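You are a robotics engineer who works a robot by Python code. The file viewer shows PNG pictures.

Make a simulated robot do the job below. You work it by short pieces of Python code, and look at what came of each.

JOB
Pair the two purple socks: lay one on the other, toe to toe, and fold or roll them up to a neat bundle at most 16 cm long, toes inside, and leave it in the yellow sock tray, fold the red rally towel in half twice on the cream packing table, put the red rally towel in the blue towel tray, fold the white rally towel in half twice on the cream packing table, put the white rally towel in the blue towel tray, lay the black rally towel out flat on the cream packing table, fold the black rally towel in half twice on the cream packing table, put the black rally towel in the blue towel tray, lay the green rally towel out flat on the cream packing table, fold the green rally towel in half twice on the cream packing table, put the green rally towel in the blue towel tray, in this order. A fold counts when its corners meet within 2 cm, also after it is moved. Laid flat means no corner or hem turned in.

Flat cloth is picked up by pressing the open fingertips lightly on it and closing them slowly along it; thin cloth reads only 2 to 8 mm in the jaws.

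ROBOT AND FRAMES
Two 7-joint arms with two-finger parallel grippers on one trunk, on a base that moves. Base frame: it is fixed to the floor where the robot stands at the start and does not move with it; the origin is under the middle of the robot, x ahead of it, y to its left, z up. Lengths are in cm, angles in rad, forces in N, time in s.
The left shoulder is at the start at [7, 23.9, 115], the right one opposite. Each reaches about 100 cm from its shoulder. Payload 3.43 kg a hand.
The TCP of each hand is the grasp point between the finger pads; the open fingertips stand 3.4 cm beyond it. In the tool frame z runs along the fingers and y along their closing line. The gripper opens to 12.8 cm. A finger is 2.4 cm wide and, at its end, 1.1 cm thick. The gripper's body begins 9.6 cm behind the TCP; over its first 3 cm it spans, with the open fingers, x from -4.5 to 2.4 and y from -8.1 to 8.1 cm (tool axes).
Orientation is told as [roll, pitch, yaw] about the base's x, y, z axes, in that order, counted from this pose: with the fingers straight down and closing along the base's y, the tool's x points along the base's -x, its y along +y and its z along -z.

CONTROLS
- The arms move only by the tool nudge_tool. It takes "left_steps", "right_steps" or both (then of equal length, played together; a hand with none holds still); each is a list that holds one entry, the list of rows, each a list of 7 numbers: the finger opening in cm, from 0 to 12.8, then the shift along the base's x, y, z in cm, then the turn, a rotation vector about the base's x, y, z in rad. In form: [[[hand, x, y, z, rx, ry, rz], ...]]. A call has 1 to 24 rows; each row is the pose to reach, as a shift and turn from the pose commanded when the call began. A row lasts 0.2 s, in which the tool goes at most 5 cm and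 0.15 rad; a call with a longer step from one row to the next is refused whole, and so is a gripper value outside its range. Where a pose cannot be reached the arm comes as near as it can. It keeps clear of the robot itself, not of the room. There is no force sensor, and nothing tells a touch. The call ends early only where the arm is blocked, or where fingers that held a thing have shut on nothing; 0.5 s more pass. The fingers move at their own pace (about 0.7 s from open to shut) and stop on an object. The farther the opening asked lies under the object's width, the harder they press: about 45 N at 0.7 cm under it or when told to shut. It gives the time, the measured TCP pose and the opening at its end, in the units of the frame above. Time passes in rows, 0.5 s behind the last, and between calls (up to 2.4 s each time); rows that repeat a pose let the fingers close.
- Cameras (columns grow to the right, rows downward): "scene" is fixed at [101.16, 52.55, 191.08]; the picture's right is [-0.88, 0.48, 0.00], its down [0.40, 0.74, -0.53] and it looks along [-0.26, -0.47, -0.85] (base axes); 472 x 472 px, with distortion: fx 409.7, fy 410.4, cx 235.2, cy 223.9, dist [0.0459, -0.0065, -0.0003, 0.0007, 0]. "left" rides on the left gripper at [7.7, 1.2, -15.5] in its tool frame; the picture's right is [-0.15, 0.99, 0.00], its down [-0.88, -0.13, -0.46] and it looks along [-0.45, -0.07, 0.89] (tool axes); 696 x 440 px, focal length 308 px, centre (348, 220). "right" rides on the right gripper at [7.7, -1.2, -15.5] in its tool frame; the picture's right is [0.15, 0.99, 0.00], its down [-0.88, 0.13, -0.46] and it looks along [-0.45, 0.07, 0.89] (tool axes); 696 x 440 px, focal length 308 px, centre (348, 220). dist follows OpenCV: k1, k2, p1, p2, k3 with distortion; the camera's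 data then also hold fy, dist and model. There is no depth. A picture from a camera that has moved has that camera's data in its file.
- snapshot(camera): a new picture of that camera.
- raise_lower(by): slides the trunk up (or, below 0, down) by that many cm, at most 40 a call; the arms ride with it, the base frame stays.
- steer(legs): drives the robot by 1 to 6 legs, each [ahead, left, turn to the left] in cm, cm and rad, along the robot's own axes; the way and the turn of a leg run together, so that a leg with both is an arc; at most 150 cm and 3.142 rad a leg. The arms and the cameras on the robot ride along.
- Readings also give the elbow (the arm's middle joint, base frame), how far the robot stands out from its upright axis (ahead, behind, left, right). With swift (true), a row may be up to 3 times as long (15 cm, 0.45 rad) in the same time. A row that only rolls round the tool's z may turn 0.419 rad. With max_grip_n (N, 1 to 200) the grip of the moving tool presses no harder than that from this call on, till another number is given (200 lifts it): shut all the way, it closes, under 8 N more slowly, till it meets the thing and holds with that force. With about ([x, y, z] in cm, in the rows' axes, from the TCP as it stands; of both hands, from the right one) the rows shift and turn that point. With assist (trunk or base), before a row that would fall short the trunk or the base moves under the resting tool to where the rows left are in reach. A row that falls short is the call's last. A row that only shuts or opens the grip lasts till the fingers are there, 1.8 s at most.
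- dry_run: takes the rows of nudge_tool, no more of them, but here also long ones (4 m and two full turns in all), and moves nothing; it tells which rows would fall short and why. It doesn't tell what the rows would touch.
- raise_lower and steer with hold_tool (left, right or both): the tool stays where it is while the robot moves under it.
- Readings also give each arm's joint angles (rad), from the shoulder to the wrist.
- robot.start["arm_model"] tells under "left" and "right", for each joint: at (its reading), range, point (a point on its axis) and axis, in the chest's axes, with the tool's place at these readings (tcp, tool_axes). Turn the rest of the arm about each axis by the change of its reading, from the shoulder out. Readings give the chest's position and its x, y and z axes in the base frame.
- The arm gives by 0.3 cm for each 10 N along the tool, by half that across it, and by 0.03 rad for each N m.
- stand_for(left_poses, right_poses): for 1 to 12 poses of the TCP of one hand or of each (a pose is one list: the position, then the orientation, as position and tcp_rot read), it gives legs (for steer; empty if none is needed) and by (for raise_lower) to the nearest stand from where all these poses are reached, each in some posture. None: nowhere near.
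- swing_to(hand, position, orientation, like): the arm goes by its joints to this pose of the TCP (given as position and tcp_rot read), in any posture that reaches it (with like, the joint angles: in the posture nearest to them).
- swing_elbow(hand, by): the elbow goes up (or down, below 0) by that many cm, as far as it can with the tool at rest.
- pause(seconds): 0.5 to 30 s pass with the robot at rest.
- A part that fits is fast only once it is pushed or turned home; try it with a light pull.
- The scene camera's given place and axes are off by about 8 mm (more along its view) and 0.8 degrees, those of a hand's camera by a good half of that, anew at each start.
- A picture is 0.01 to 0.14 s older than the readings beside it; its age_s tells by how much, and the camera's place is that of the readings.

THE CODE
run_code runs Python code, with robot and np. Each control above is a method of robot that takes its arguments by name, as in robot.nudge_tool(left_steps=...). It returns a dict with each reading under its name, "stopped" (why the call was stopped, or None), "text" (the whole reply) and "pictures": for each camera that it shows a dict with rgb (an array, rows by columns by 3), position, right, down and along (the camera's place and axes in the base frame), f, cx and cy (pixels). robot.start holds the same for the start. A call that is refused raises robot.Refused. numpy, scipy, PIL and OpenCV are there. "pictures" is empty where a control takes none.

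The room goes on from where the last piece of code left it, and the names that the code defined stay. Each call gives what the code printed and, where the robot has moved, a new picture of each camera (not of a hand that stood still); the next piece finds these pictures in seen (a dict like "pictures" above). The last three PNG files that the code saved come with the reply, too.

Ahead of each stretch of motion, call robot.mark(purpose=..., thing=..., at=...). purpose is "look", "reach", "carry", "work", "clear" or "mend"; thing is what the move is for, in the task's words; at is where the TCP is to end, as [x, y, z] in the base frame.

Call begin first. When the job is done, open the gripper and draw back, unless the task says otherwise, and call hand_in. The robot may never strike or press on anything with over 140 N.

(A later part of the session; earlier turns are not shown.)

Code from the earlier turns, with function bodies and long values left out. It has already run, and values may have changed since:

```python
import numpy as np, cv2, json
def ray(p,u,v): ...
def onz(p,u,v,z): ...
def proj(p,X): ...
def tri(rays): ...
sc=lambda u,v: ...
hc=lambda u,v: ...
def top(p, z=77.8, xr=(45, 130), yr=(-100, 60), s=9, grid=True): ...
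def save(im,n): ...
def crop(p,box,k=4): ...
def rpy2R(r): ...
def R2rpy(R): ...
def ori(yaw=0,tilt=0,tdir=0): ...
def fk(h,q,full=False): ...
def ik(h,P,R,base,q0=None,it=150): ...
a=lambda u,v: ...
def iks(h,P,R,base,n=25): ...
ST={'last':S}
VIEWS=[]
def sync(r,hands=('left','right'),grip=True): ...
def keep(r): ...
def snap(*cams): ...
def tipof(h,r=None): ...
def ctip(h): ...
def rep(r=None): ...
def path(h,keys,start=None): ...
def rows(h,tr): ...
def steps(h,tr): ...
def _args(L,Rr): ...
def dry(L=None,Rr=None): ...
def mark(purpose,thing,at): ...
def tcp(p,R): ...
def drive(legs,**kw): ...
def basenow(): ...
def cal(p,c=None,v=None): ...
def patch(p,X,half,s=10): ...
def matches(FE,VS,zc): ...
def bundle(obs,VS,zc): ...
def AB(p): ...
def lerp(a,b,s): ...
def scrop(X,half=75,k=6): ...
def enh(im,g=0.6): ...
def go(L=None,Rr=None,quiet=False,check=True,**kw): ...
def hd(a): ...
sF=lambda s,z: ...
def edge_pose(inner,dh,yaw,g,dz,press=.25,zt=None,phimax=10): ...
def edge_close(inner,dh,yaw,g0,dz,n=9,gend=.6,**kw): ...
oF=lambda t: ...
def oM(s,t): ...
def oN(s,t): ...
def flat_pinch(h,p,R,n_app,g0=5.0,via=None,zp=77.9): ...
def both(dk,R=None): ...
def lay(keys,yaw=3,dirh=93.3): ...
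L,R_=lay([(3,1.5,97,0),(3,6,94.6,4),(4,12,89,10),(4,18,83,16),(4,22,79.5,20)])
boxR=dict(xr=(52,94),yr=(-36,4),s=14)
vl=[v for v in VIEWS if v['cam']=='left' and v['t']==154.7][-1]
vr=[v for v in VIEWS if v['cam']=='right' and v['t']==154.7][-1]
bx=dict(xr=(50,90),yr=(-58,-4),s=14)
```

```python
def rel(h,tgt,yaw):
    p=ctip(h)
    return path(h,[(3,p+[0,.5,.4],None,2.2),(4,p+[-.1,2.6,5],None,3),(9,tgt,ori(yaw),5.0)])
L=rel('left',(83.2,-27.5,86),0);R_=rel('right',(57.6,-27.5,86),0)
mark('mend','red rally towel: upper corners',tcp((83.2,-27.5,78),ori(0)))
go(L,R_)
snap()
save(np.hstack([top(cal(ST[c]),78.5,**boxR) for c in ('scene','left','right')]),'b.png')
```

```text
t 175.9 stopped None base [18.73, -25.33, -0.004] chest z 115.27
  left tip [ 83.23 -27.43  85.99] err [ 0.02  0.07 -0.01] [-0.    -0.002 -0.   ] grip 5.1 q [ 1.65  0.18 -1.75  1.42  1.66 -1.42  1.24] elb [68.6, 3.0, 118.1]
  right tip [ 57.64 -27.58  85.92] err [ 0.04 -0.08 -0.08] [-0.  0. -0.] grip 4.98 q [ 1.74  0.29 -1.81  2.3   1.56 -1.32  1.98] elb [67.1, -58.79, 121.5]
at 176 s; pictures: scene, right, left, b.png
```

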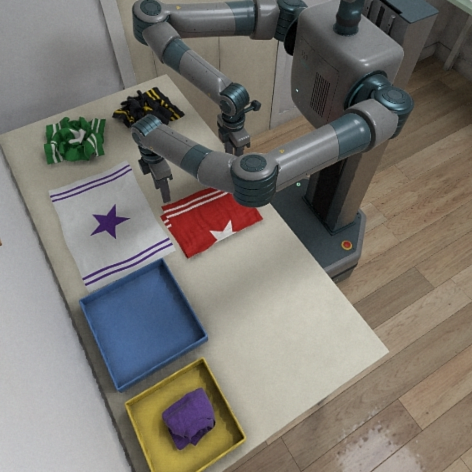

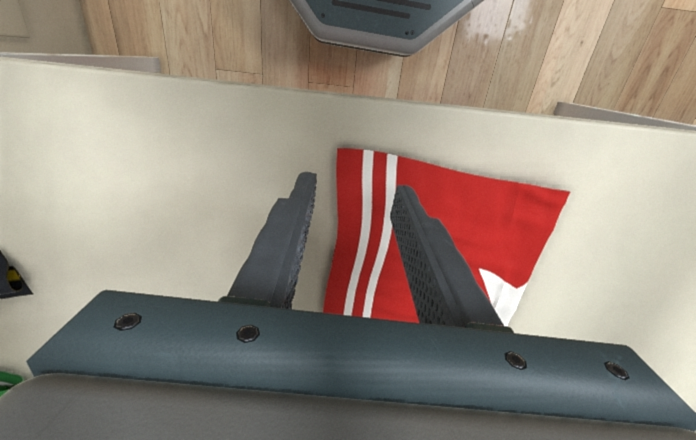

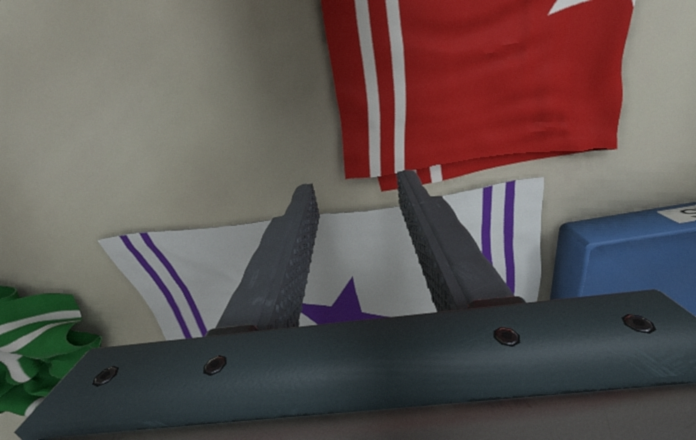

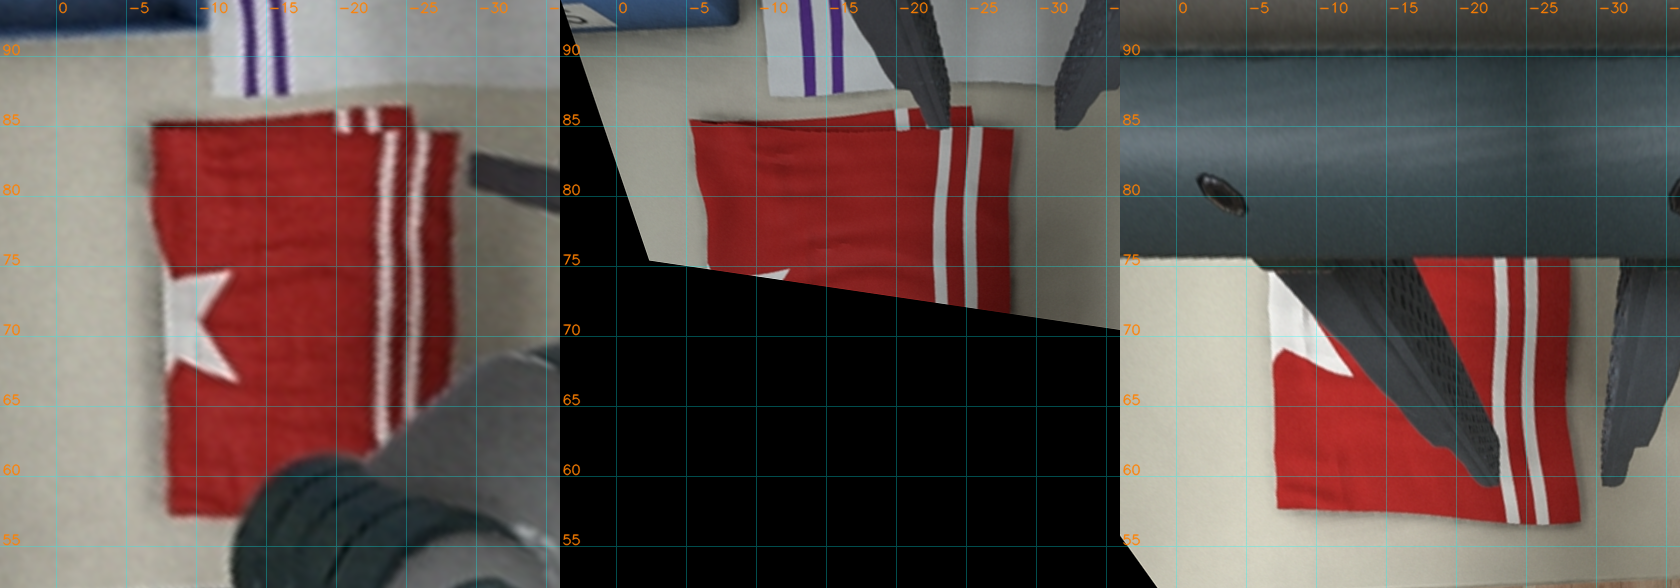

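```python
def edge_grab(h,inner,dh,yaw,g0,dz,n_app=4,press=.2,zt=None,phimax=10,via=None,nc=7,hover=2.5):
    kw=dict(press=press,zt=zt,phimax=phimax)
    p0,R0_,_=edge_pose(inner,dh,yaw,g0,dz,**kw)
    tr=path(h,([] if via is None else via)+[(n_app,p0+[0,0,hover],R0_,g0),(3,p0,None,None)])
    tr+=[edge_pose(inner,dh,yaw,g,dz,**kw) for g in np.linspace(g0,.5,nc+1)[1:]]
    p,R,_=tr[-1]
    return tr+[(p,R,0.0)]*2
def gog(L=None,Rr=None,**kw):
    """a closing move; the drop detector may end it early while the jaws are still closing: then finish the closing"""
    try: return go(L,Rr,**kw)
    except RuntimeError as e:
        if 'held thing left' not in str(e): raise
        print('early stop during closing');hs=[h for h,t in (('left',L),('right',Rr)) if t]
        sync(ST['last'],grip=False);raise
iF=np.array([83.3,-25.4]);iN=np.array([57.0,-25.6])
L=edge_grab('left',iF,90,0,4.4,.3);R_=edge_grab('right',iN,90,0,4.6,.3)
go(L,R_,max_grip_n=20)
snap()
save(enh(np.hstack([crop(ST['left'],(250,90,470,310),4),crop(ST['right'],(250,90,470,310),4)])),'a.png')
```

```text
t 180.5 stopped None base [18.74, -25.32, -0.004] chest z 115.37
  left tip [ 83.3  -25.64  78.23] err [-0.01  0.02  0.2 ] [-0.004 -0.002 -0.   ] grip 0.27 q [ 1.57  0.09 -1.86  1.32  1.58 -1.44  1.24] elb [68.9, -0.8, 114.3]
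  right tip [ 57.05 -25.73  78.27] err [0.03 0.11 0.24] [ 0.001 -0.007 -0.002] grip 0.24 q [ 1.55  0.36 -1.9   2.32  1.24 -1.19  2.02] elb [66.8, -61.5, 113.5]
at 181 s; pictures: scene, right, left, a.png
```

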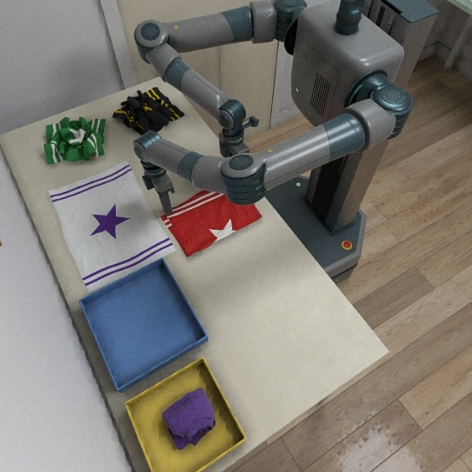

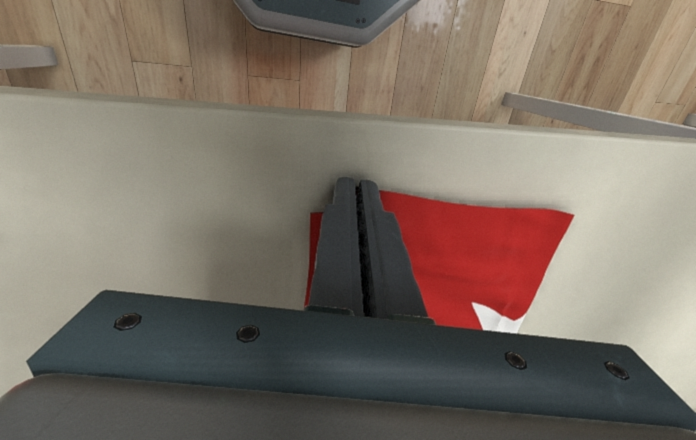

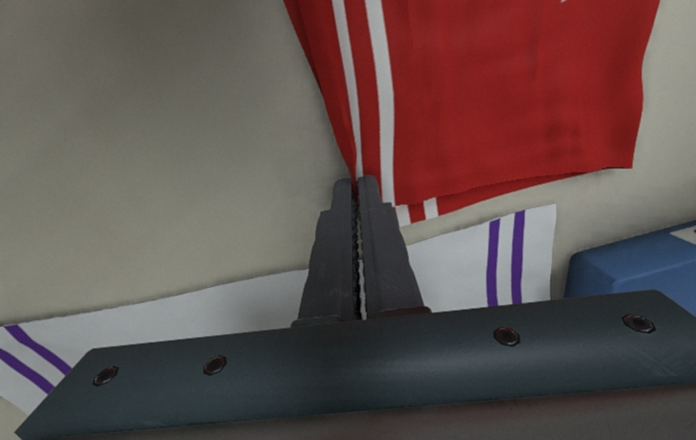

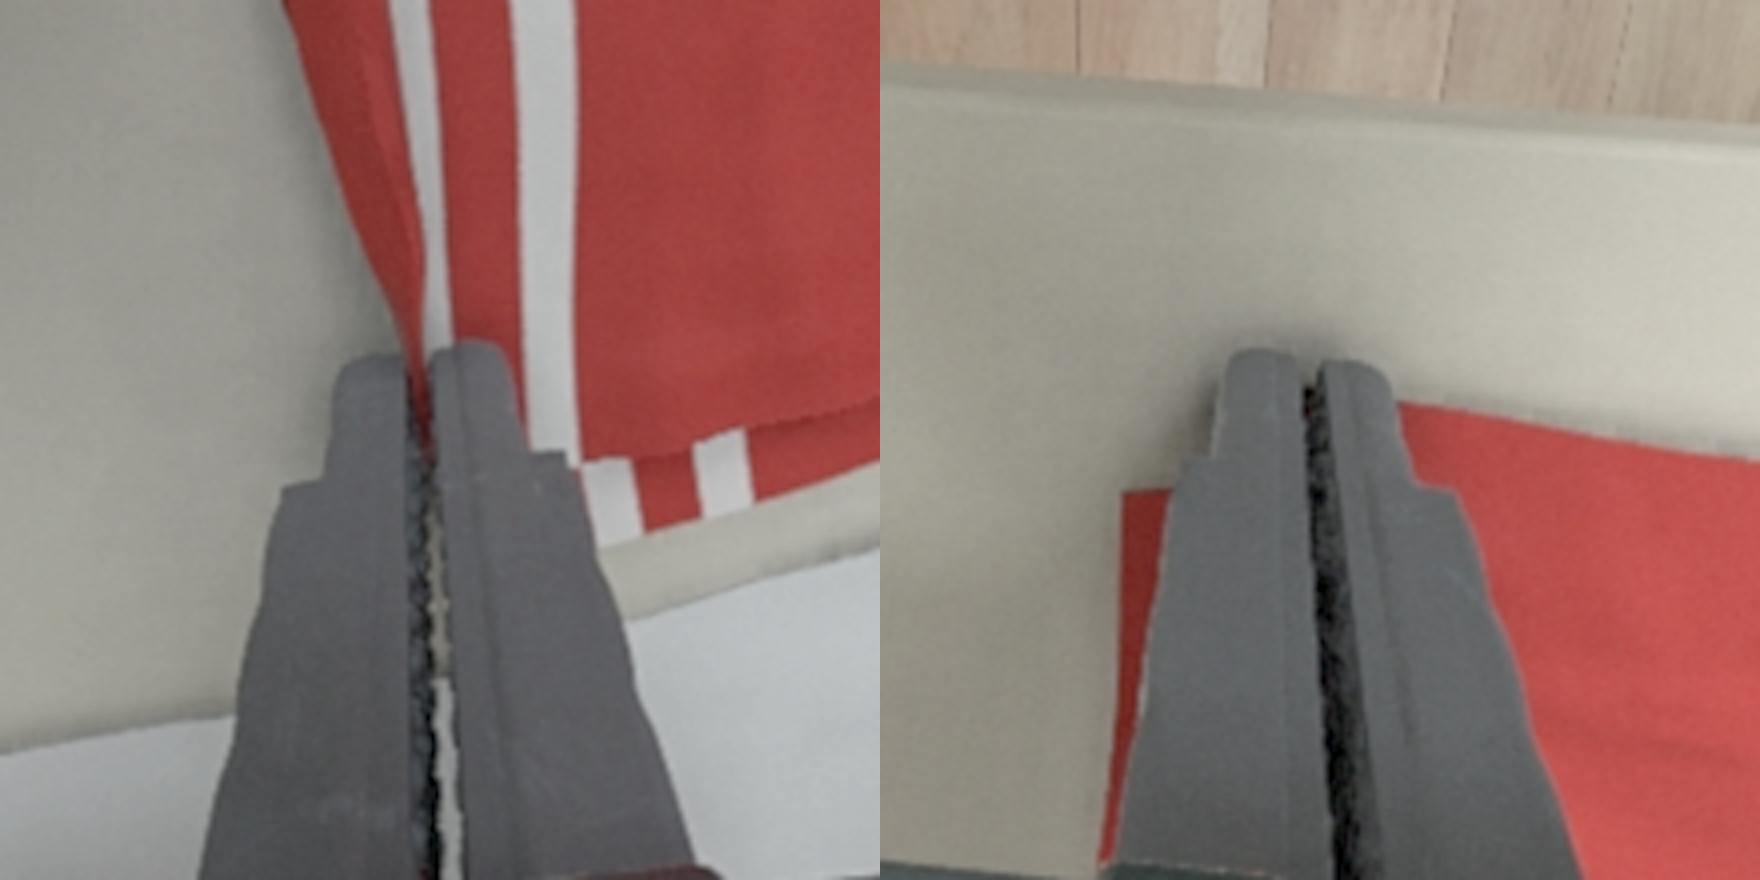

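```python
def arcs(keys):
    out=[]
    for h in ('left','right'):
        p=ctip(h);out.append(path(h,[(n,(p[0]+dx,y,z),ori(0),None) for n,dx,y,z in keys]))
    return out
L,R_=arcs([(4,.2,-23.3,86),(4,.5,-15,93.8),(5,.8,-3.5,94.5),(4,1.2,-13,93.3)])
mark('work','red rally towel: first fold',tcp((85,-22.5,79),ori(0)))
go(L,R_)
snap()
save(np.hstack([top(cal(ST[c]),78.35,**boxR) for c in ('scene','left','right')]),'b.png')
```

```text
t 185.3 stopped None base [18.73, -25.33, -0.004] chest z 115.27
  left tip [ 84.61 -13.09  93.21] err [ 0.11 -0.09 -0.09] [0. 0. 0.] grip 0.27 q [ 1.75  0.46 -1.72  1.55  1.73 -1.51  1.07] elb [65.2, 14.8, 122.0]
  right tip [ 58.19 -13.12  93.22] err [ 0.   -0.11 -0.08] [-0.002  0.002  0.   ] grip 0.24 q [ 1.82 -0.02 -1.65  1.96  1.77 -1.4   1.96] elb [67.2, -45.2, 125.6]
at 186 s; pictures: scene, right, left, b.png
```

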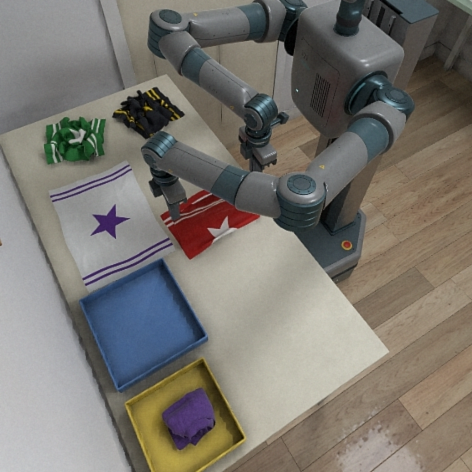

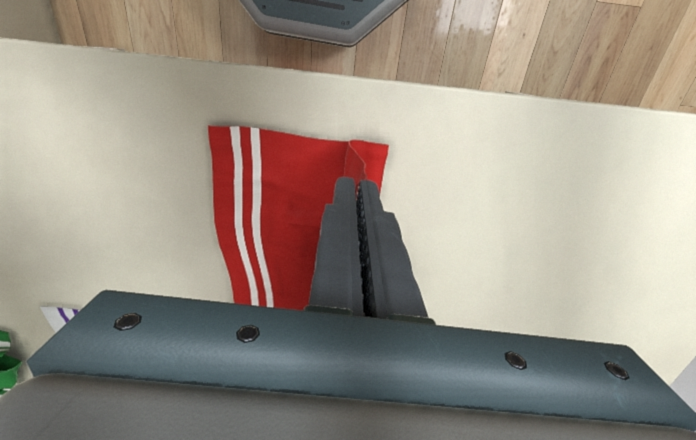

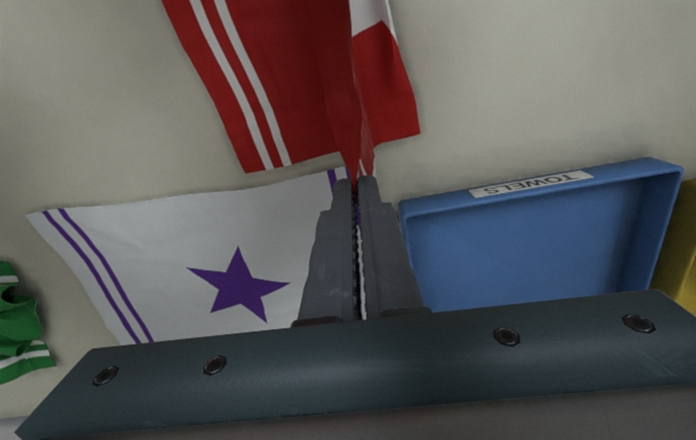

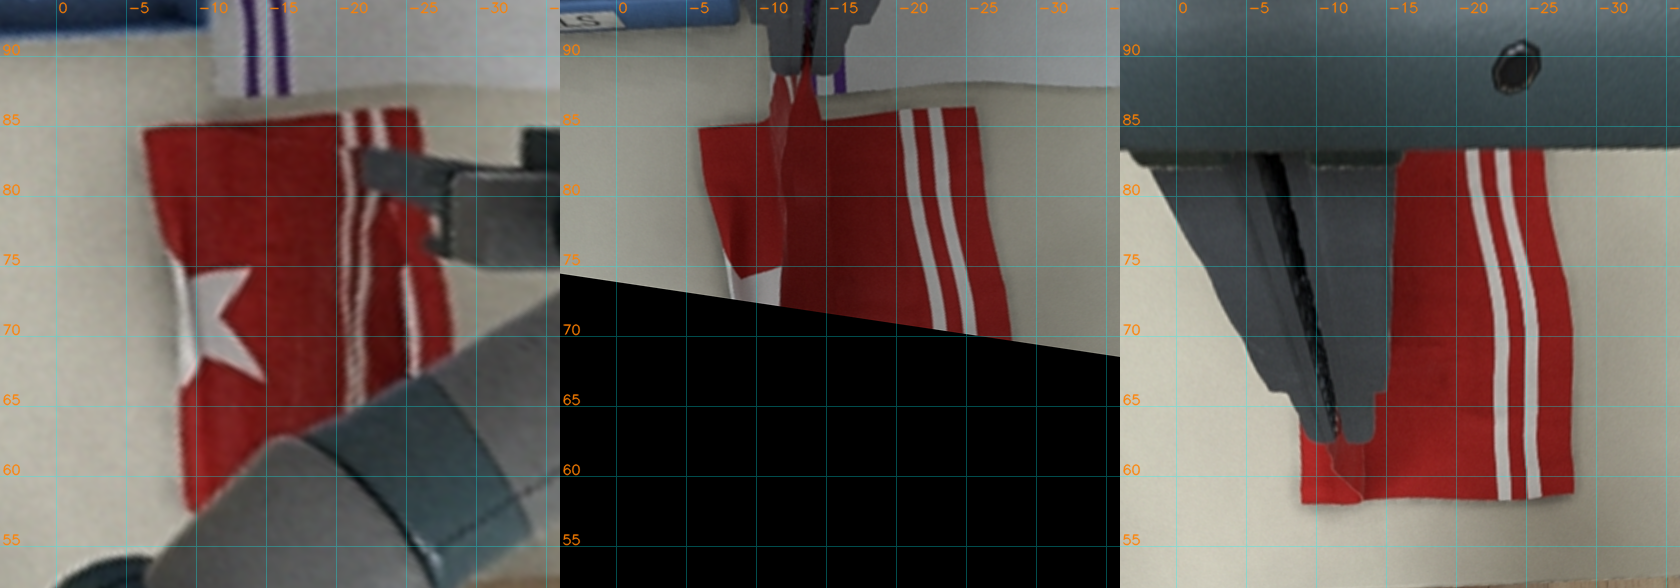

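```python
TG={'left':np.array([84.75,-22.7]),'right':np.array([58.6,-25.15])};u=hd(95.8)
def sarc(keys,yaw): return [path(h,[(n,(*(TG[h]+u*s),z),ori(yaw),None) for n,s,z in keys]) for h in ('left','right')]
L,R_=sarc([(4,19.5,96.3),(4,27,94.0),(3,23.5,91.6),(4,15.5,92.6),(4,7,87.6),(4,1.5,82)],5)
go(L,R_)
snap()
save(np.hstack([top(cal(ST[c]),78.35,**boxR) for c in ('scene','left','right')]),'b.png')
```

```text
t 191.4 stopped None base [18.73, -25.32, -0.004] chest z 115.22
  left tip [ 84.66 -21.22  81.92] err [ 0.05 -0.   -0.08] [-0.004 -0.003 -0.   ] grip 0.24 q [ 1.6   0.3  -1.78  1.46  1.61 -1.37  1.25] elb [67.9, 7.8, 115.7]
  right tip [ 58.48 -23.71  81.98] err [ 0.02 -0.04 -0.02] [-0.003 -0.002 -0.005] grip 0.24 q [ 1.68  0.19 -1.86  2.19  1.49 -1.29  1.91] elb [68.2, -54.4, 118.8]
at 191 s; pictures: scene, right, left, b.png
```

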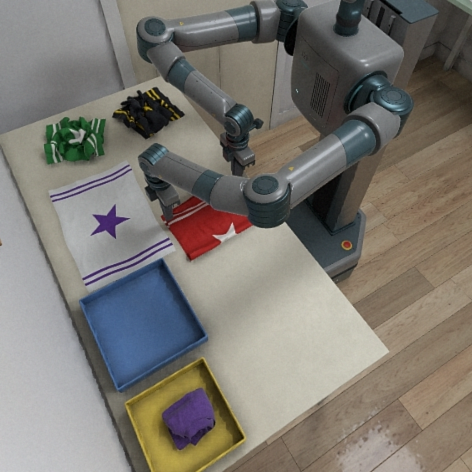

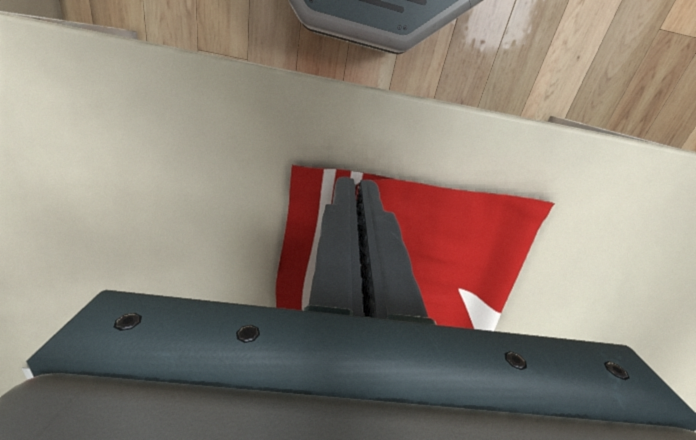

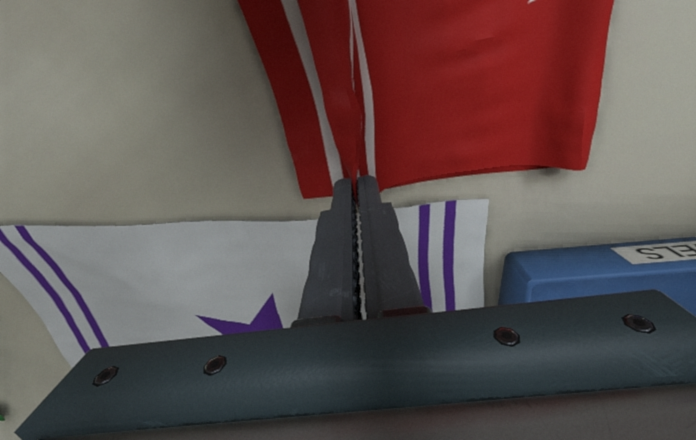

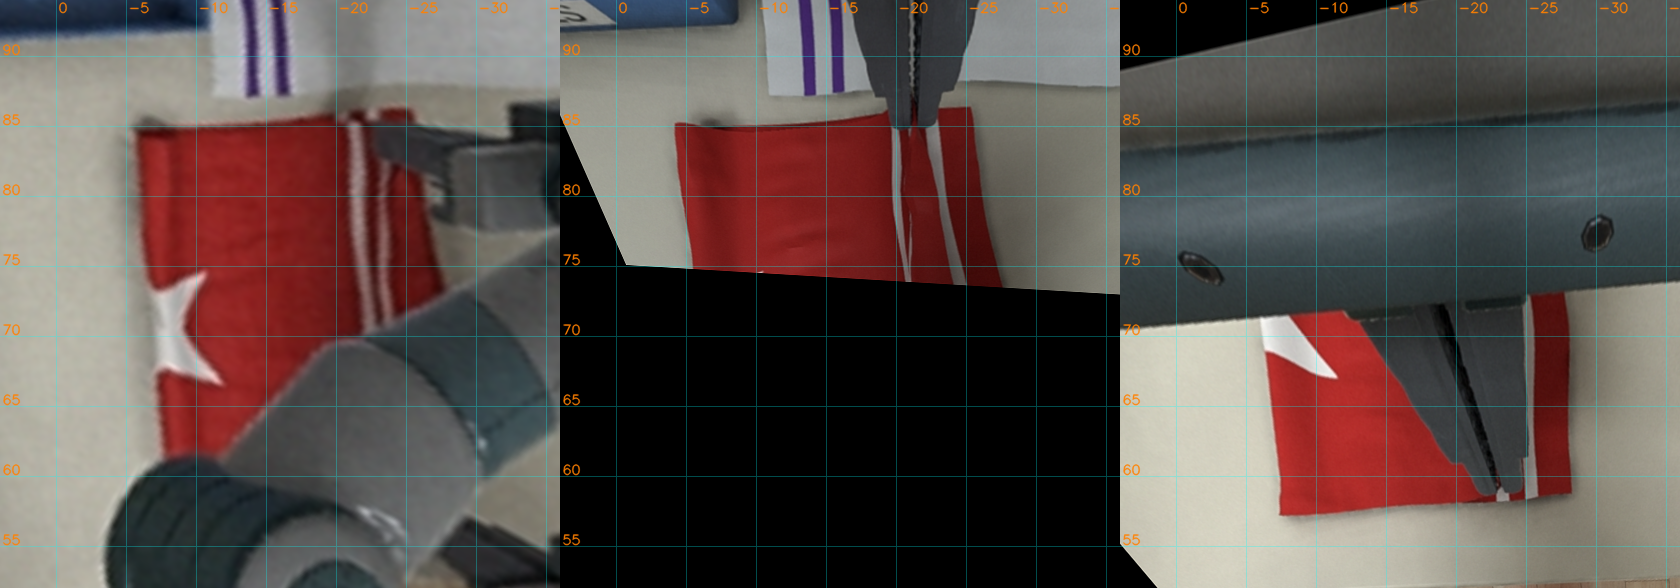

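```python
def edge_release(h,inner,dh,yaw,z,n_app=3,g=4.6,up=6,after=None):
    d=hd(dh);c=lambda gg,zz:(*(np.array(inner[:2])-d*gg/2),zz)
    R=ori(yaw)
    tr=path(h,[(n_app,c(.3,z),R,None)])
    tr+=[(np.array(c(gg,z)),R,gg) for gg in np.linspace(1.3,g,4)]
    tr+=path(h,[(1,c(g,z+.1),R,g),(4,c(g,z+up),R,g)]+(after or []),start=tr[-1])
    return tr
L=edge_release('left',(84.75,-22.4),95,5,78.95,up=7);R_=edge_release('right',(58.65,-24.95),95,5,78.95,up=7)
go(L,R_)
snap()
save(np.hstack([top(cal(ST[c]),78.6,**boxR) for c in ('scene','left','right')]),'b.png')
save(enh(np.hstack([crop(ST['left'],(270,90,490,310),4),crop(ST['right'],(270,90,490,310),4)])),'a.png')
```

```text
t 195.1 stopped None base [18.73, -25.32, -0.004] chest z 115.23
  left tip [ 84.93 -24.62  85.92] err [-0.01  0.08 -0.03] [-0.002  0.002 -0.   ] grip 4.62 q [ 1.64  0.22 -1.73  1.4   1.66 -1.44  1.26] elb [68.4, 4.9, 117.5]
  right tip [ 58.87 -27.3   85.87] err [ 0.03 -0.05 -0.08] [-0.002  0.004  0.002] grip 4.59 q [ 1.75  0.29 -1.83  2.26  1.57 -1.3   1.85] elb [67.0, -58.7, 122.0]
at 195 s; pictures: scene, right, left, b.png, a.png
```

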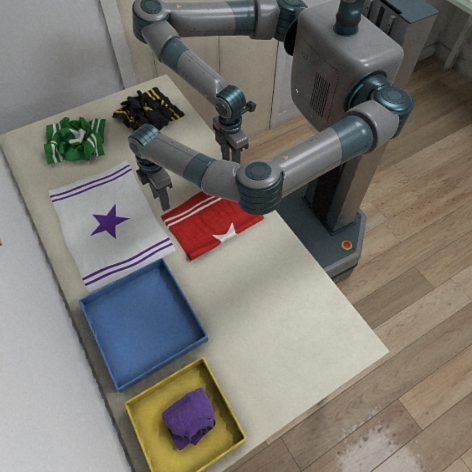

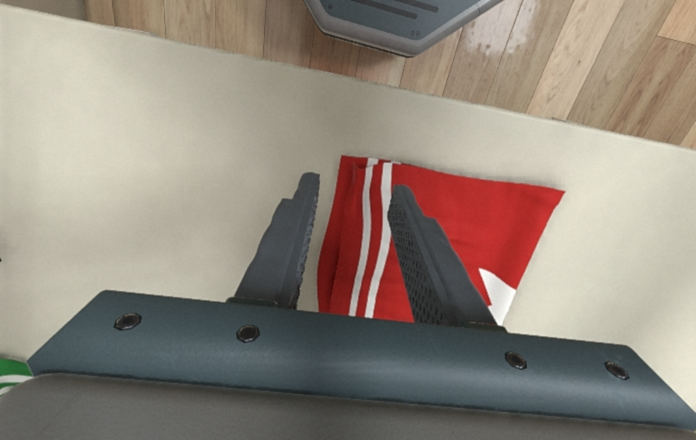

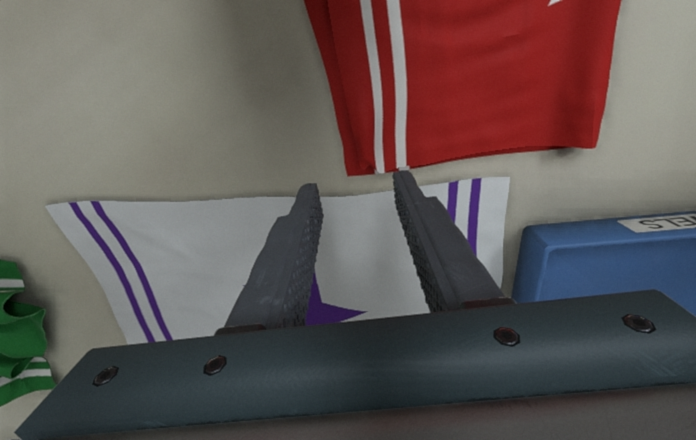

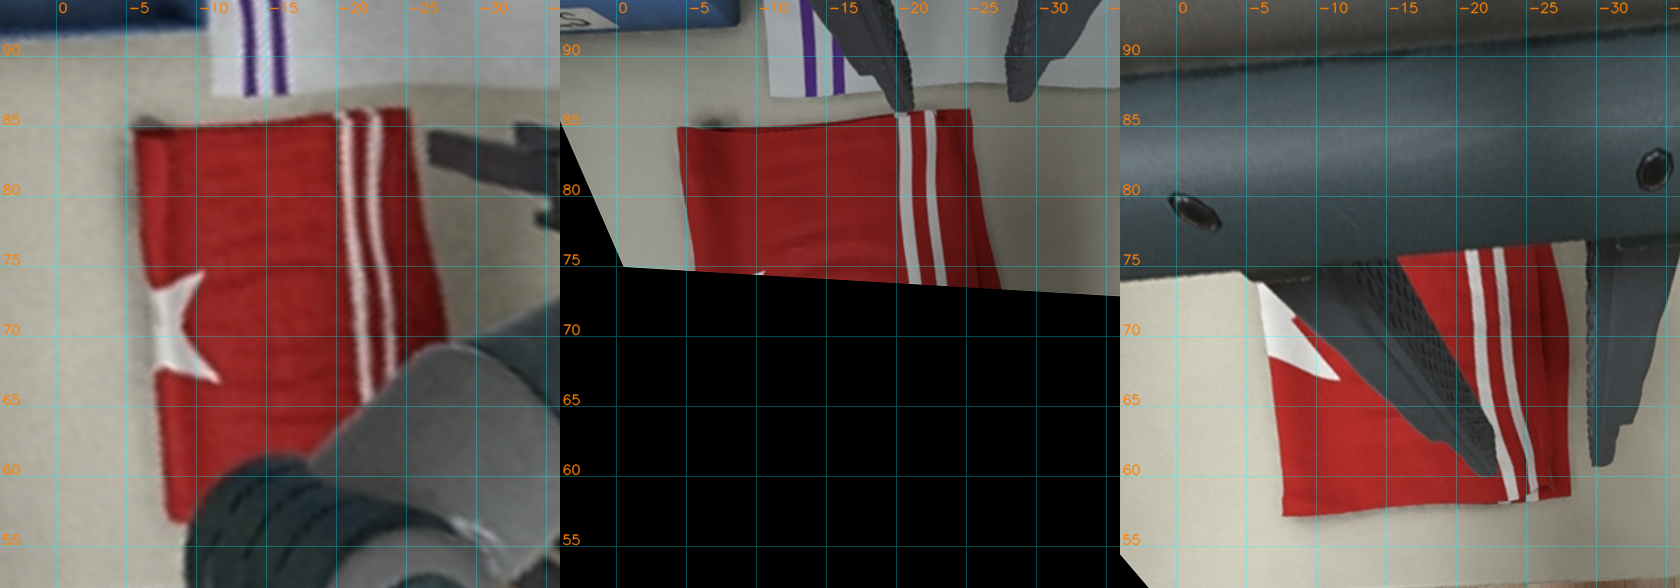

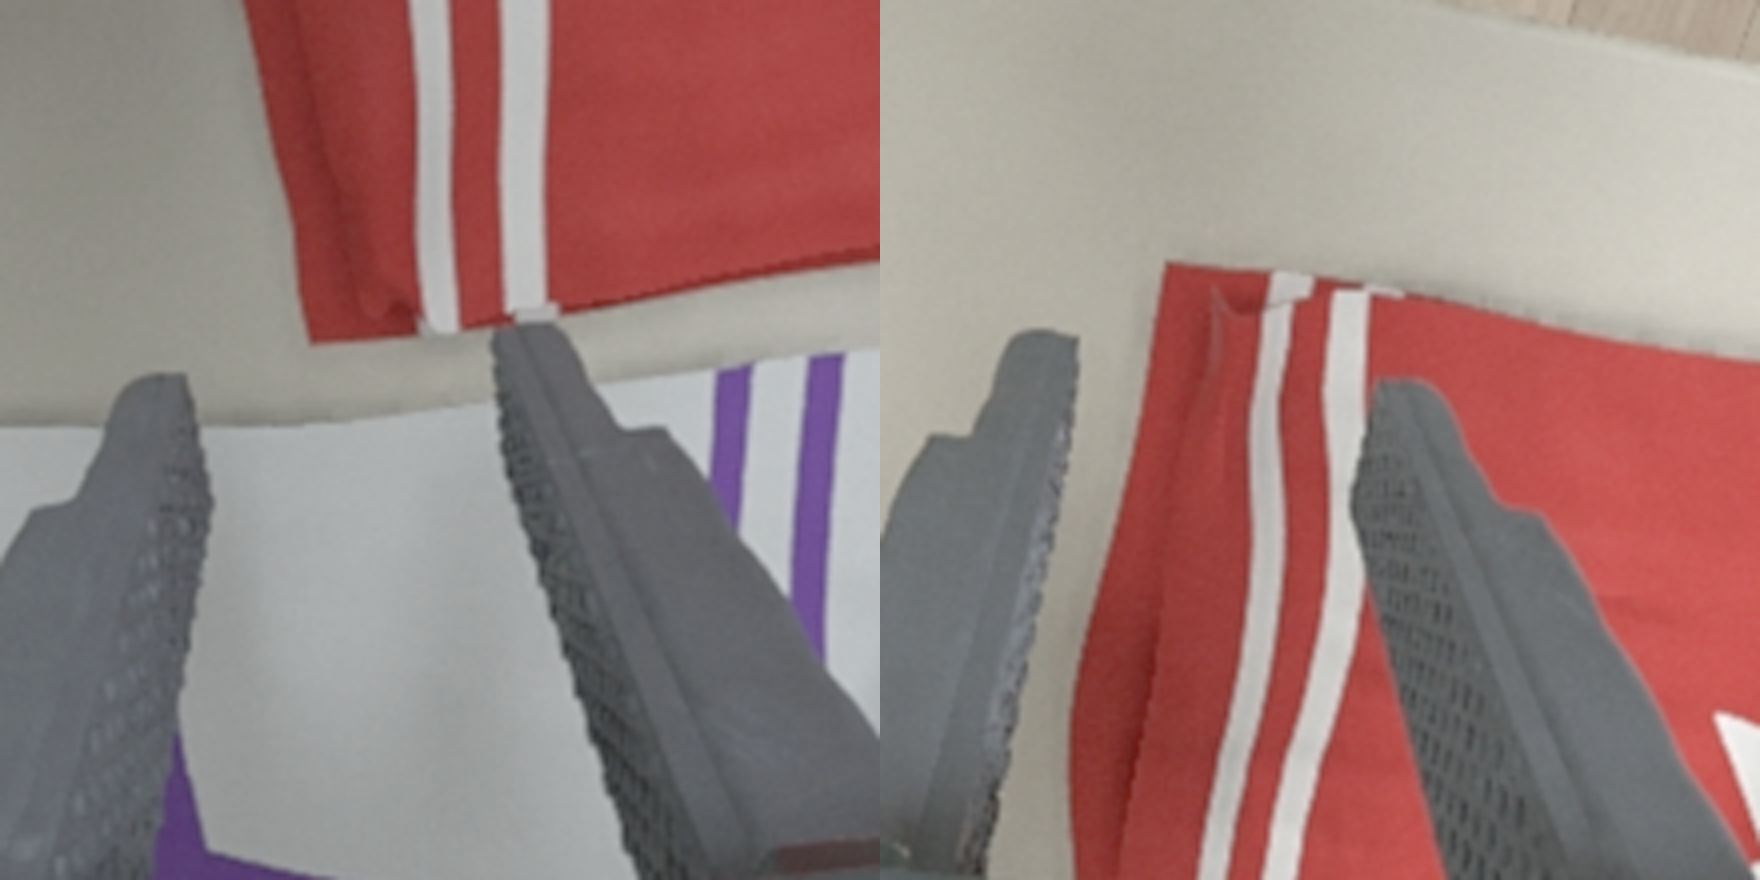

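```python
save(enh(np.hstack([crop(ST['left'],(335,130,405,190),12),crop(ST['right'],(330,145,400,205),12)]),.5),'a.png')
u_,v_=proj(cal(ST['scene']),(86,-24,78.6));u_=int(u_);v_=int(v_)
save(enh(crop(ST['scene'],(u_-20,v_-20,u_+30,v_+25),18),.6),'b.png')
```

```text
at 195 s; pictures: a.png, b.png
```

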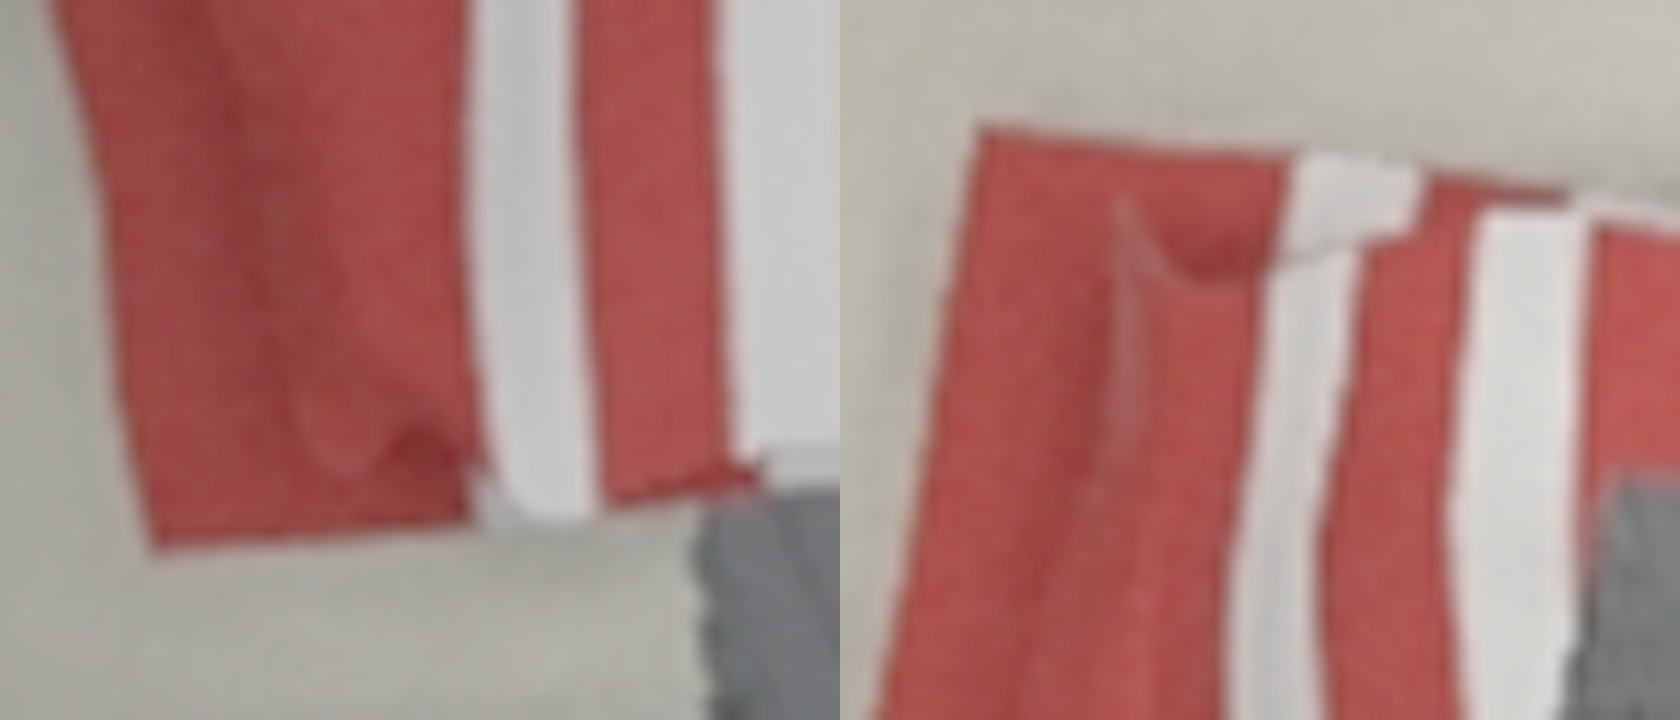

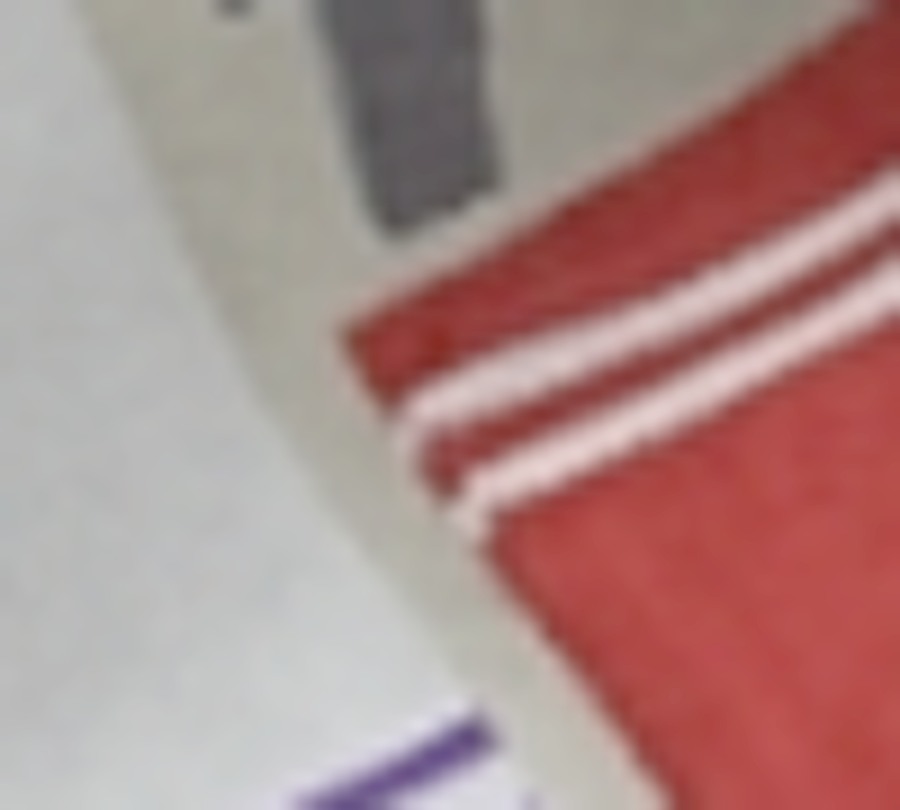

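```python
iL=np.array([60.6,-10.2]);iR=np.array([61.8,-24.7])
L=edge_grab('left',iL,5,-85,4.6,.35,n_app=6,via=[(9,(68,-10,88),ori(-55),4.6)])
R_=edge_grab('right',iR,5,95,4.6,.35,n_app=6,via=[(9,(59,-27,85),ori(65),4.6)])
dry(L,R_)
```

```text
dry 27 {'left': (np.float64(3.35), 0.116), 'right': (np.float64(1.04), 0.116)} every row is in reach
at 195 s; pictures: scene
```

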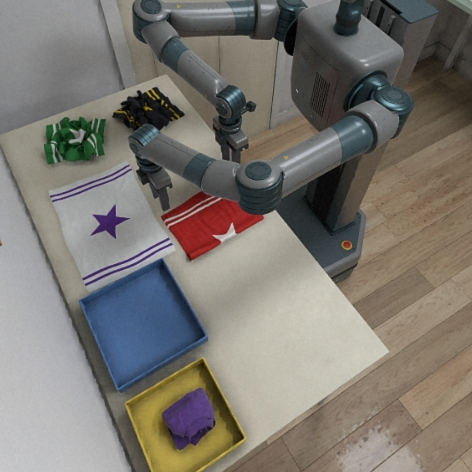

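```python
mark('reach','red rally towel, near edge',tcp((*iR,78),ori(95)))
go(L,R_,max_grip_n=20)
snap()
save(enh(np.hstack([crop(ST['left'],(250,90,470,310),4),crop(ST['right'],(250,90,470,310),4)])),'a.png')
save(enh(scrop((66,-17,80),50,8)),'b.png')
```

```text
t 202.9 stopped None base [18.74, -25.32, -0.004] chest z 115.22
  left tip [ 60.34 -10.26  78.37] err [-0.01 -0.03  0.34] [-0.004 -0.001 -0.005] grip 0.6 q [ 1.52  0.64 -1.9   2.47  1.09 -1.44  0.4 ] elb [62.0, 21.8, 112.5]
  right tip [ 61.48 -24.69  78.3 ] err [-0.08  0.    0.26] [ 0.009 -0.005 -0.   ] grip 0.63 q [ 1.66  0.19 -1.99  2.23  1.21 -1.27  0.46] elb [68.3, -54.5, 117.5]
at 203 s; pictures: scene, right, left, a.png, b.png
```

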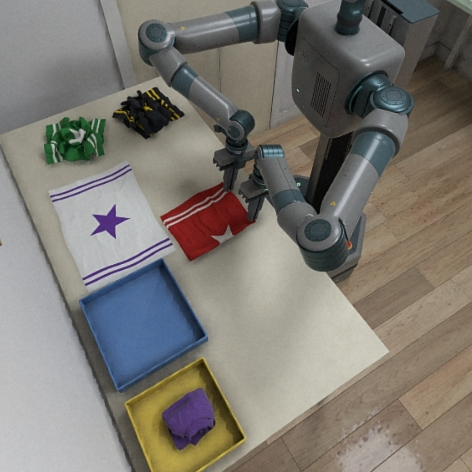

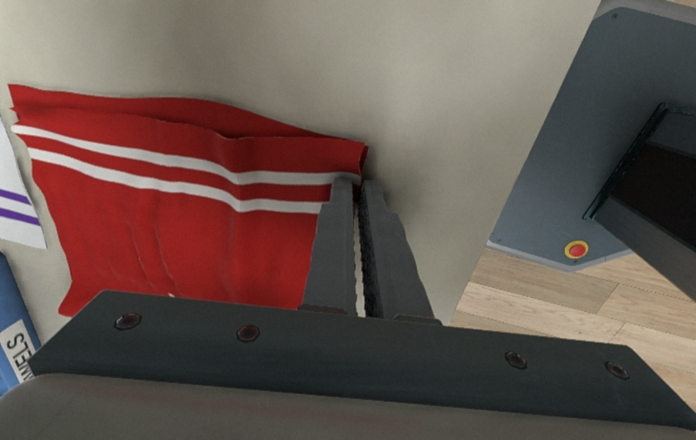

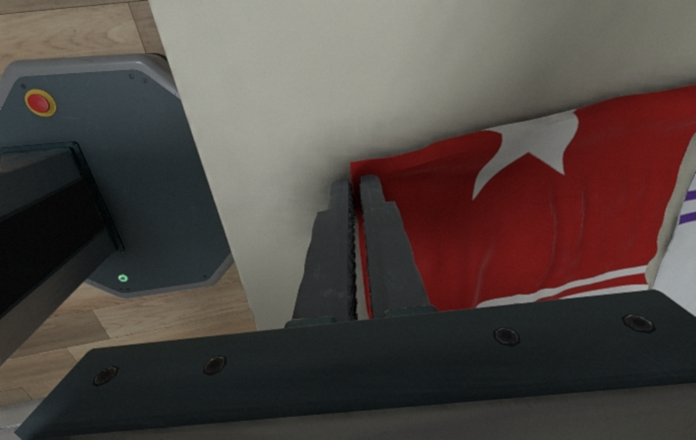

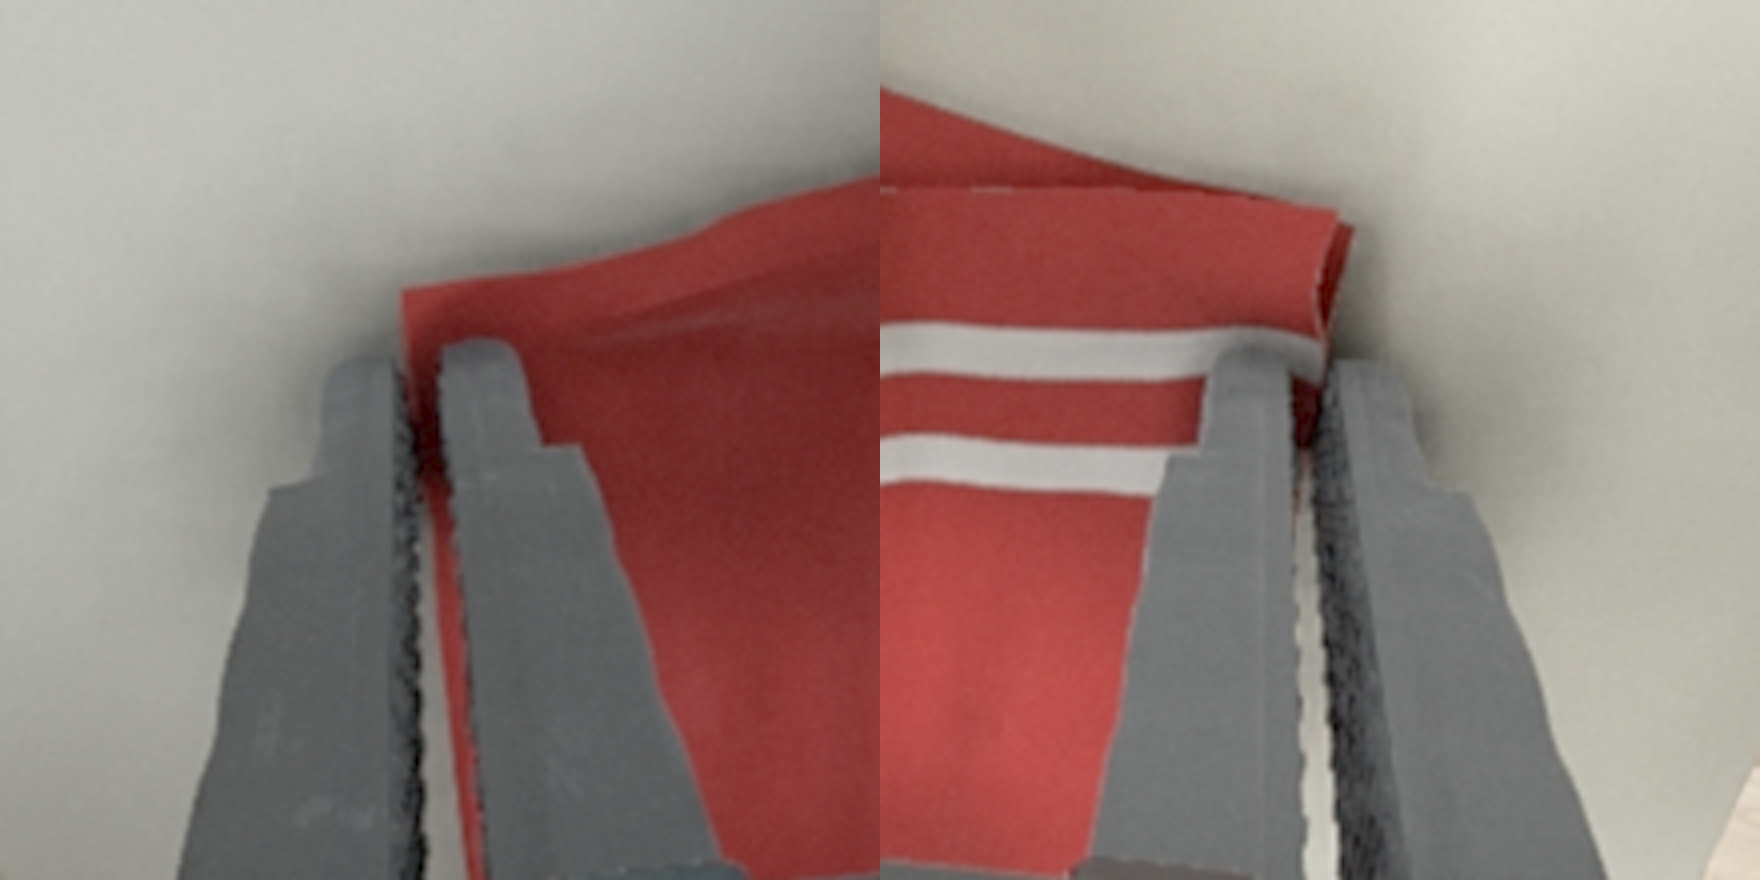

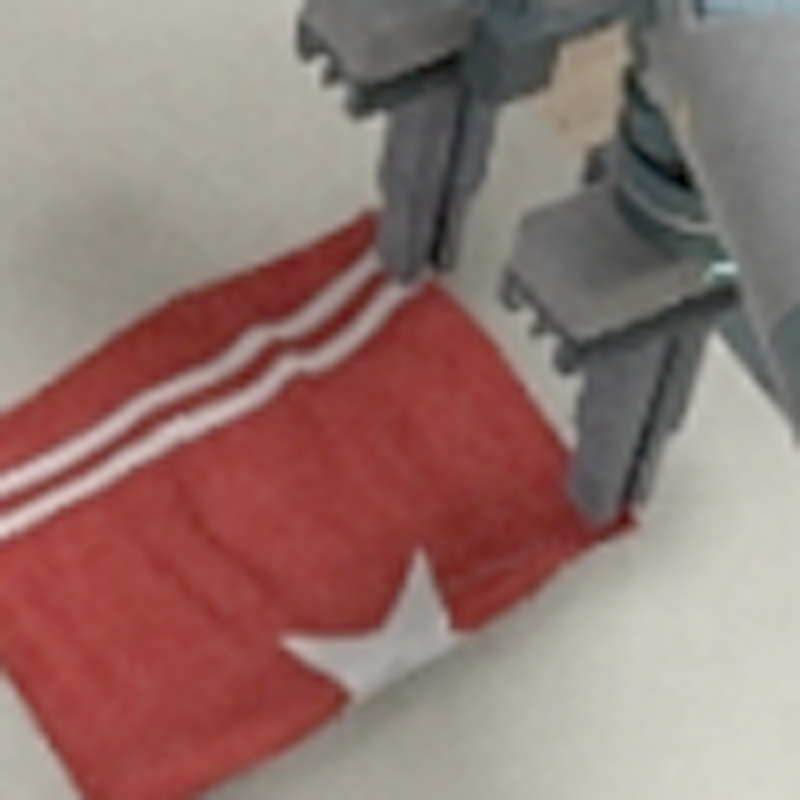

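```python
bx=dict(xr=(52,92),yr=(-34,0),s=16)
save(enh(np.hstack([top(cal(ST[c]),78.5,**bx) for c in ('scene','left','right')])),'b.png')
save(enh(np.hstack([crop(ST['left'],(325,145,395,205),12),crop(ST['right'],(320,135,390,195),12)]),.5),'a.png')
```

```text
at 203 s; pictures: b.png, a.png
```

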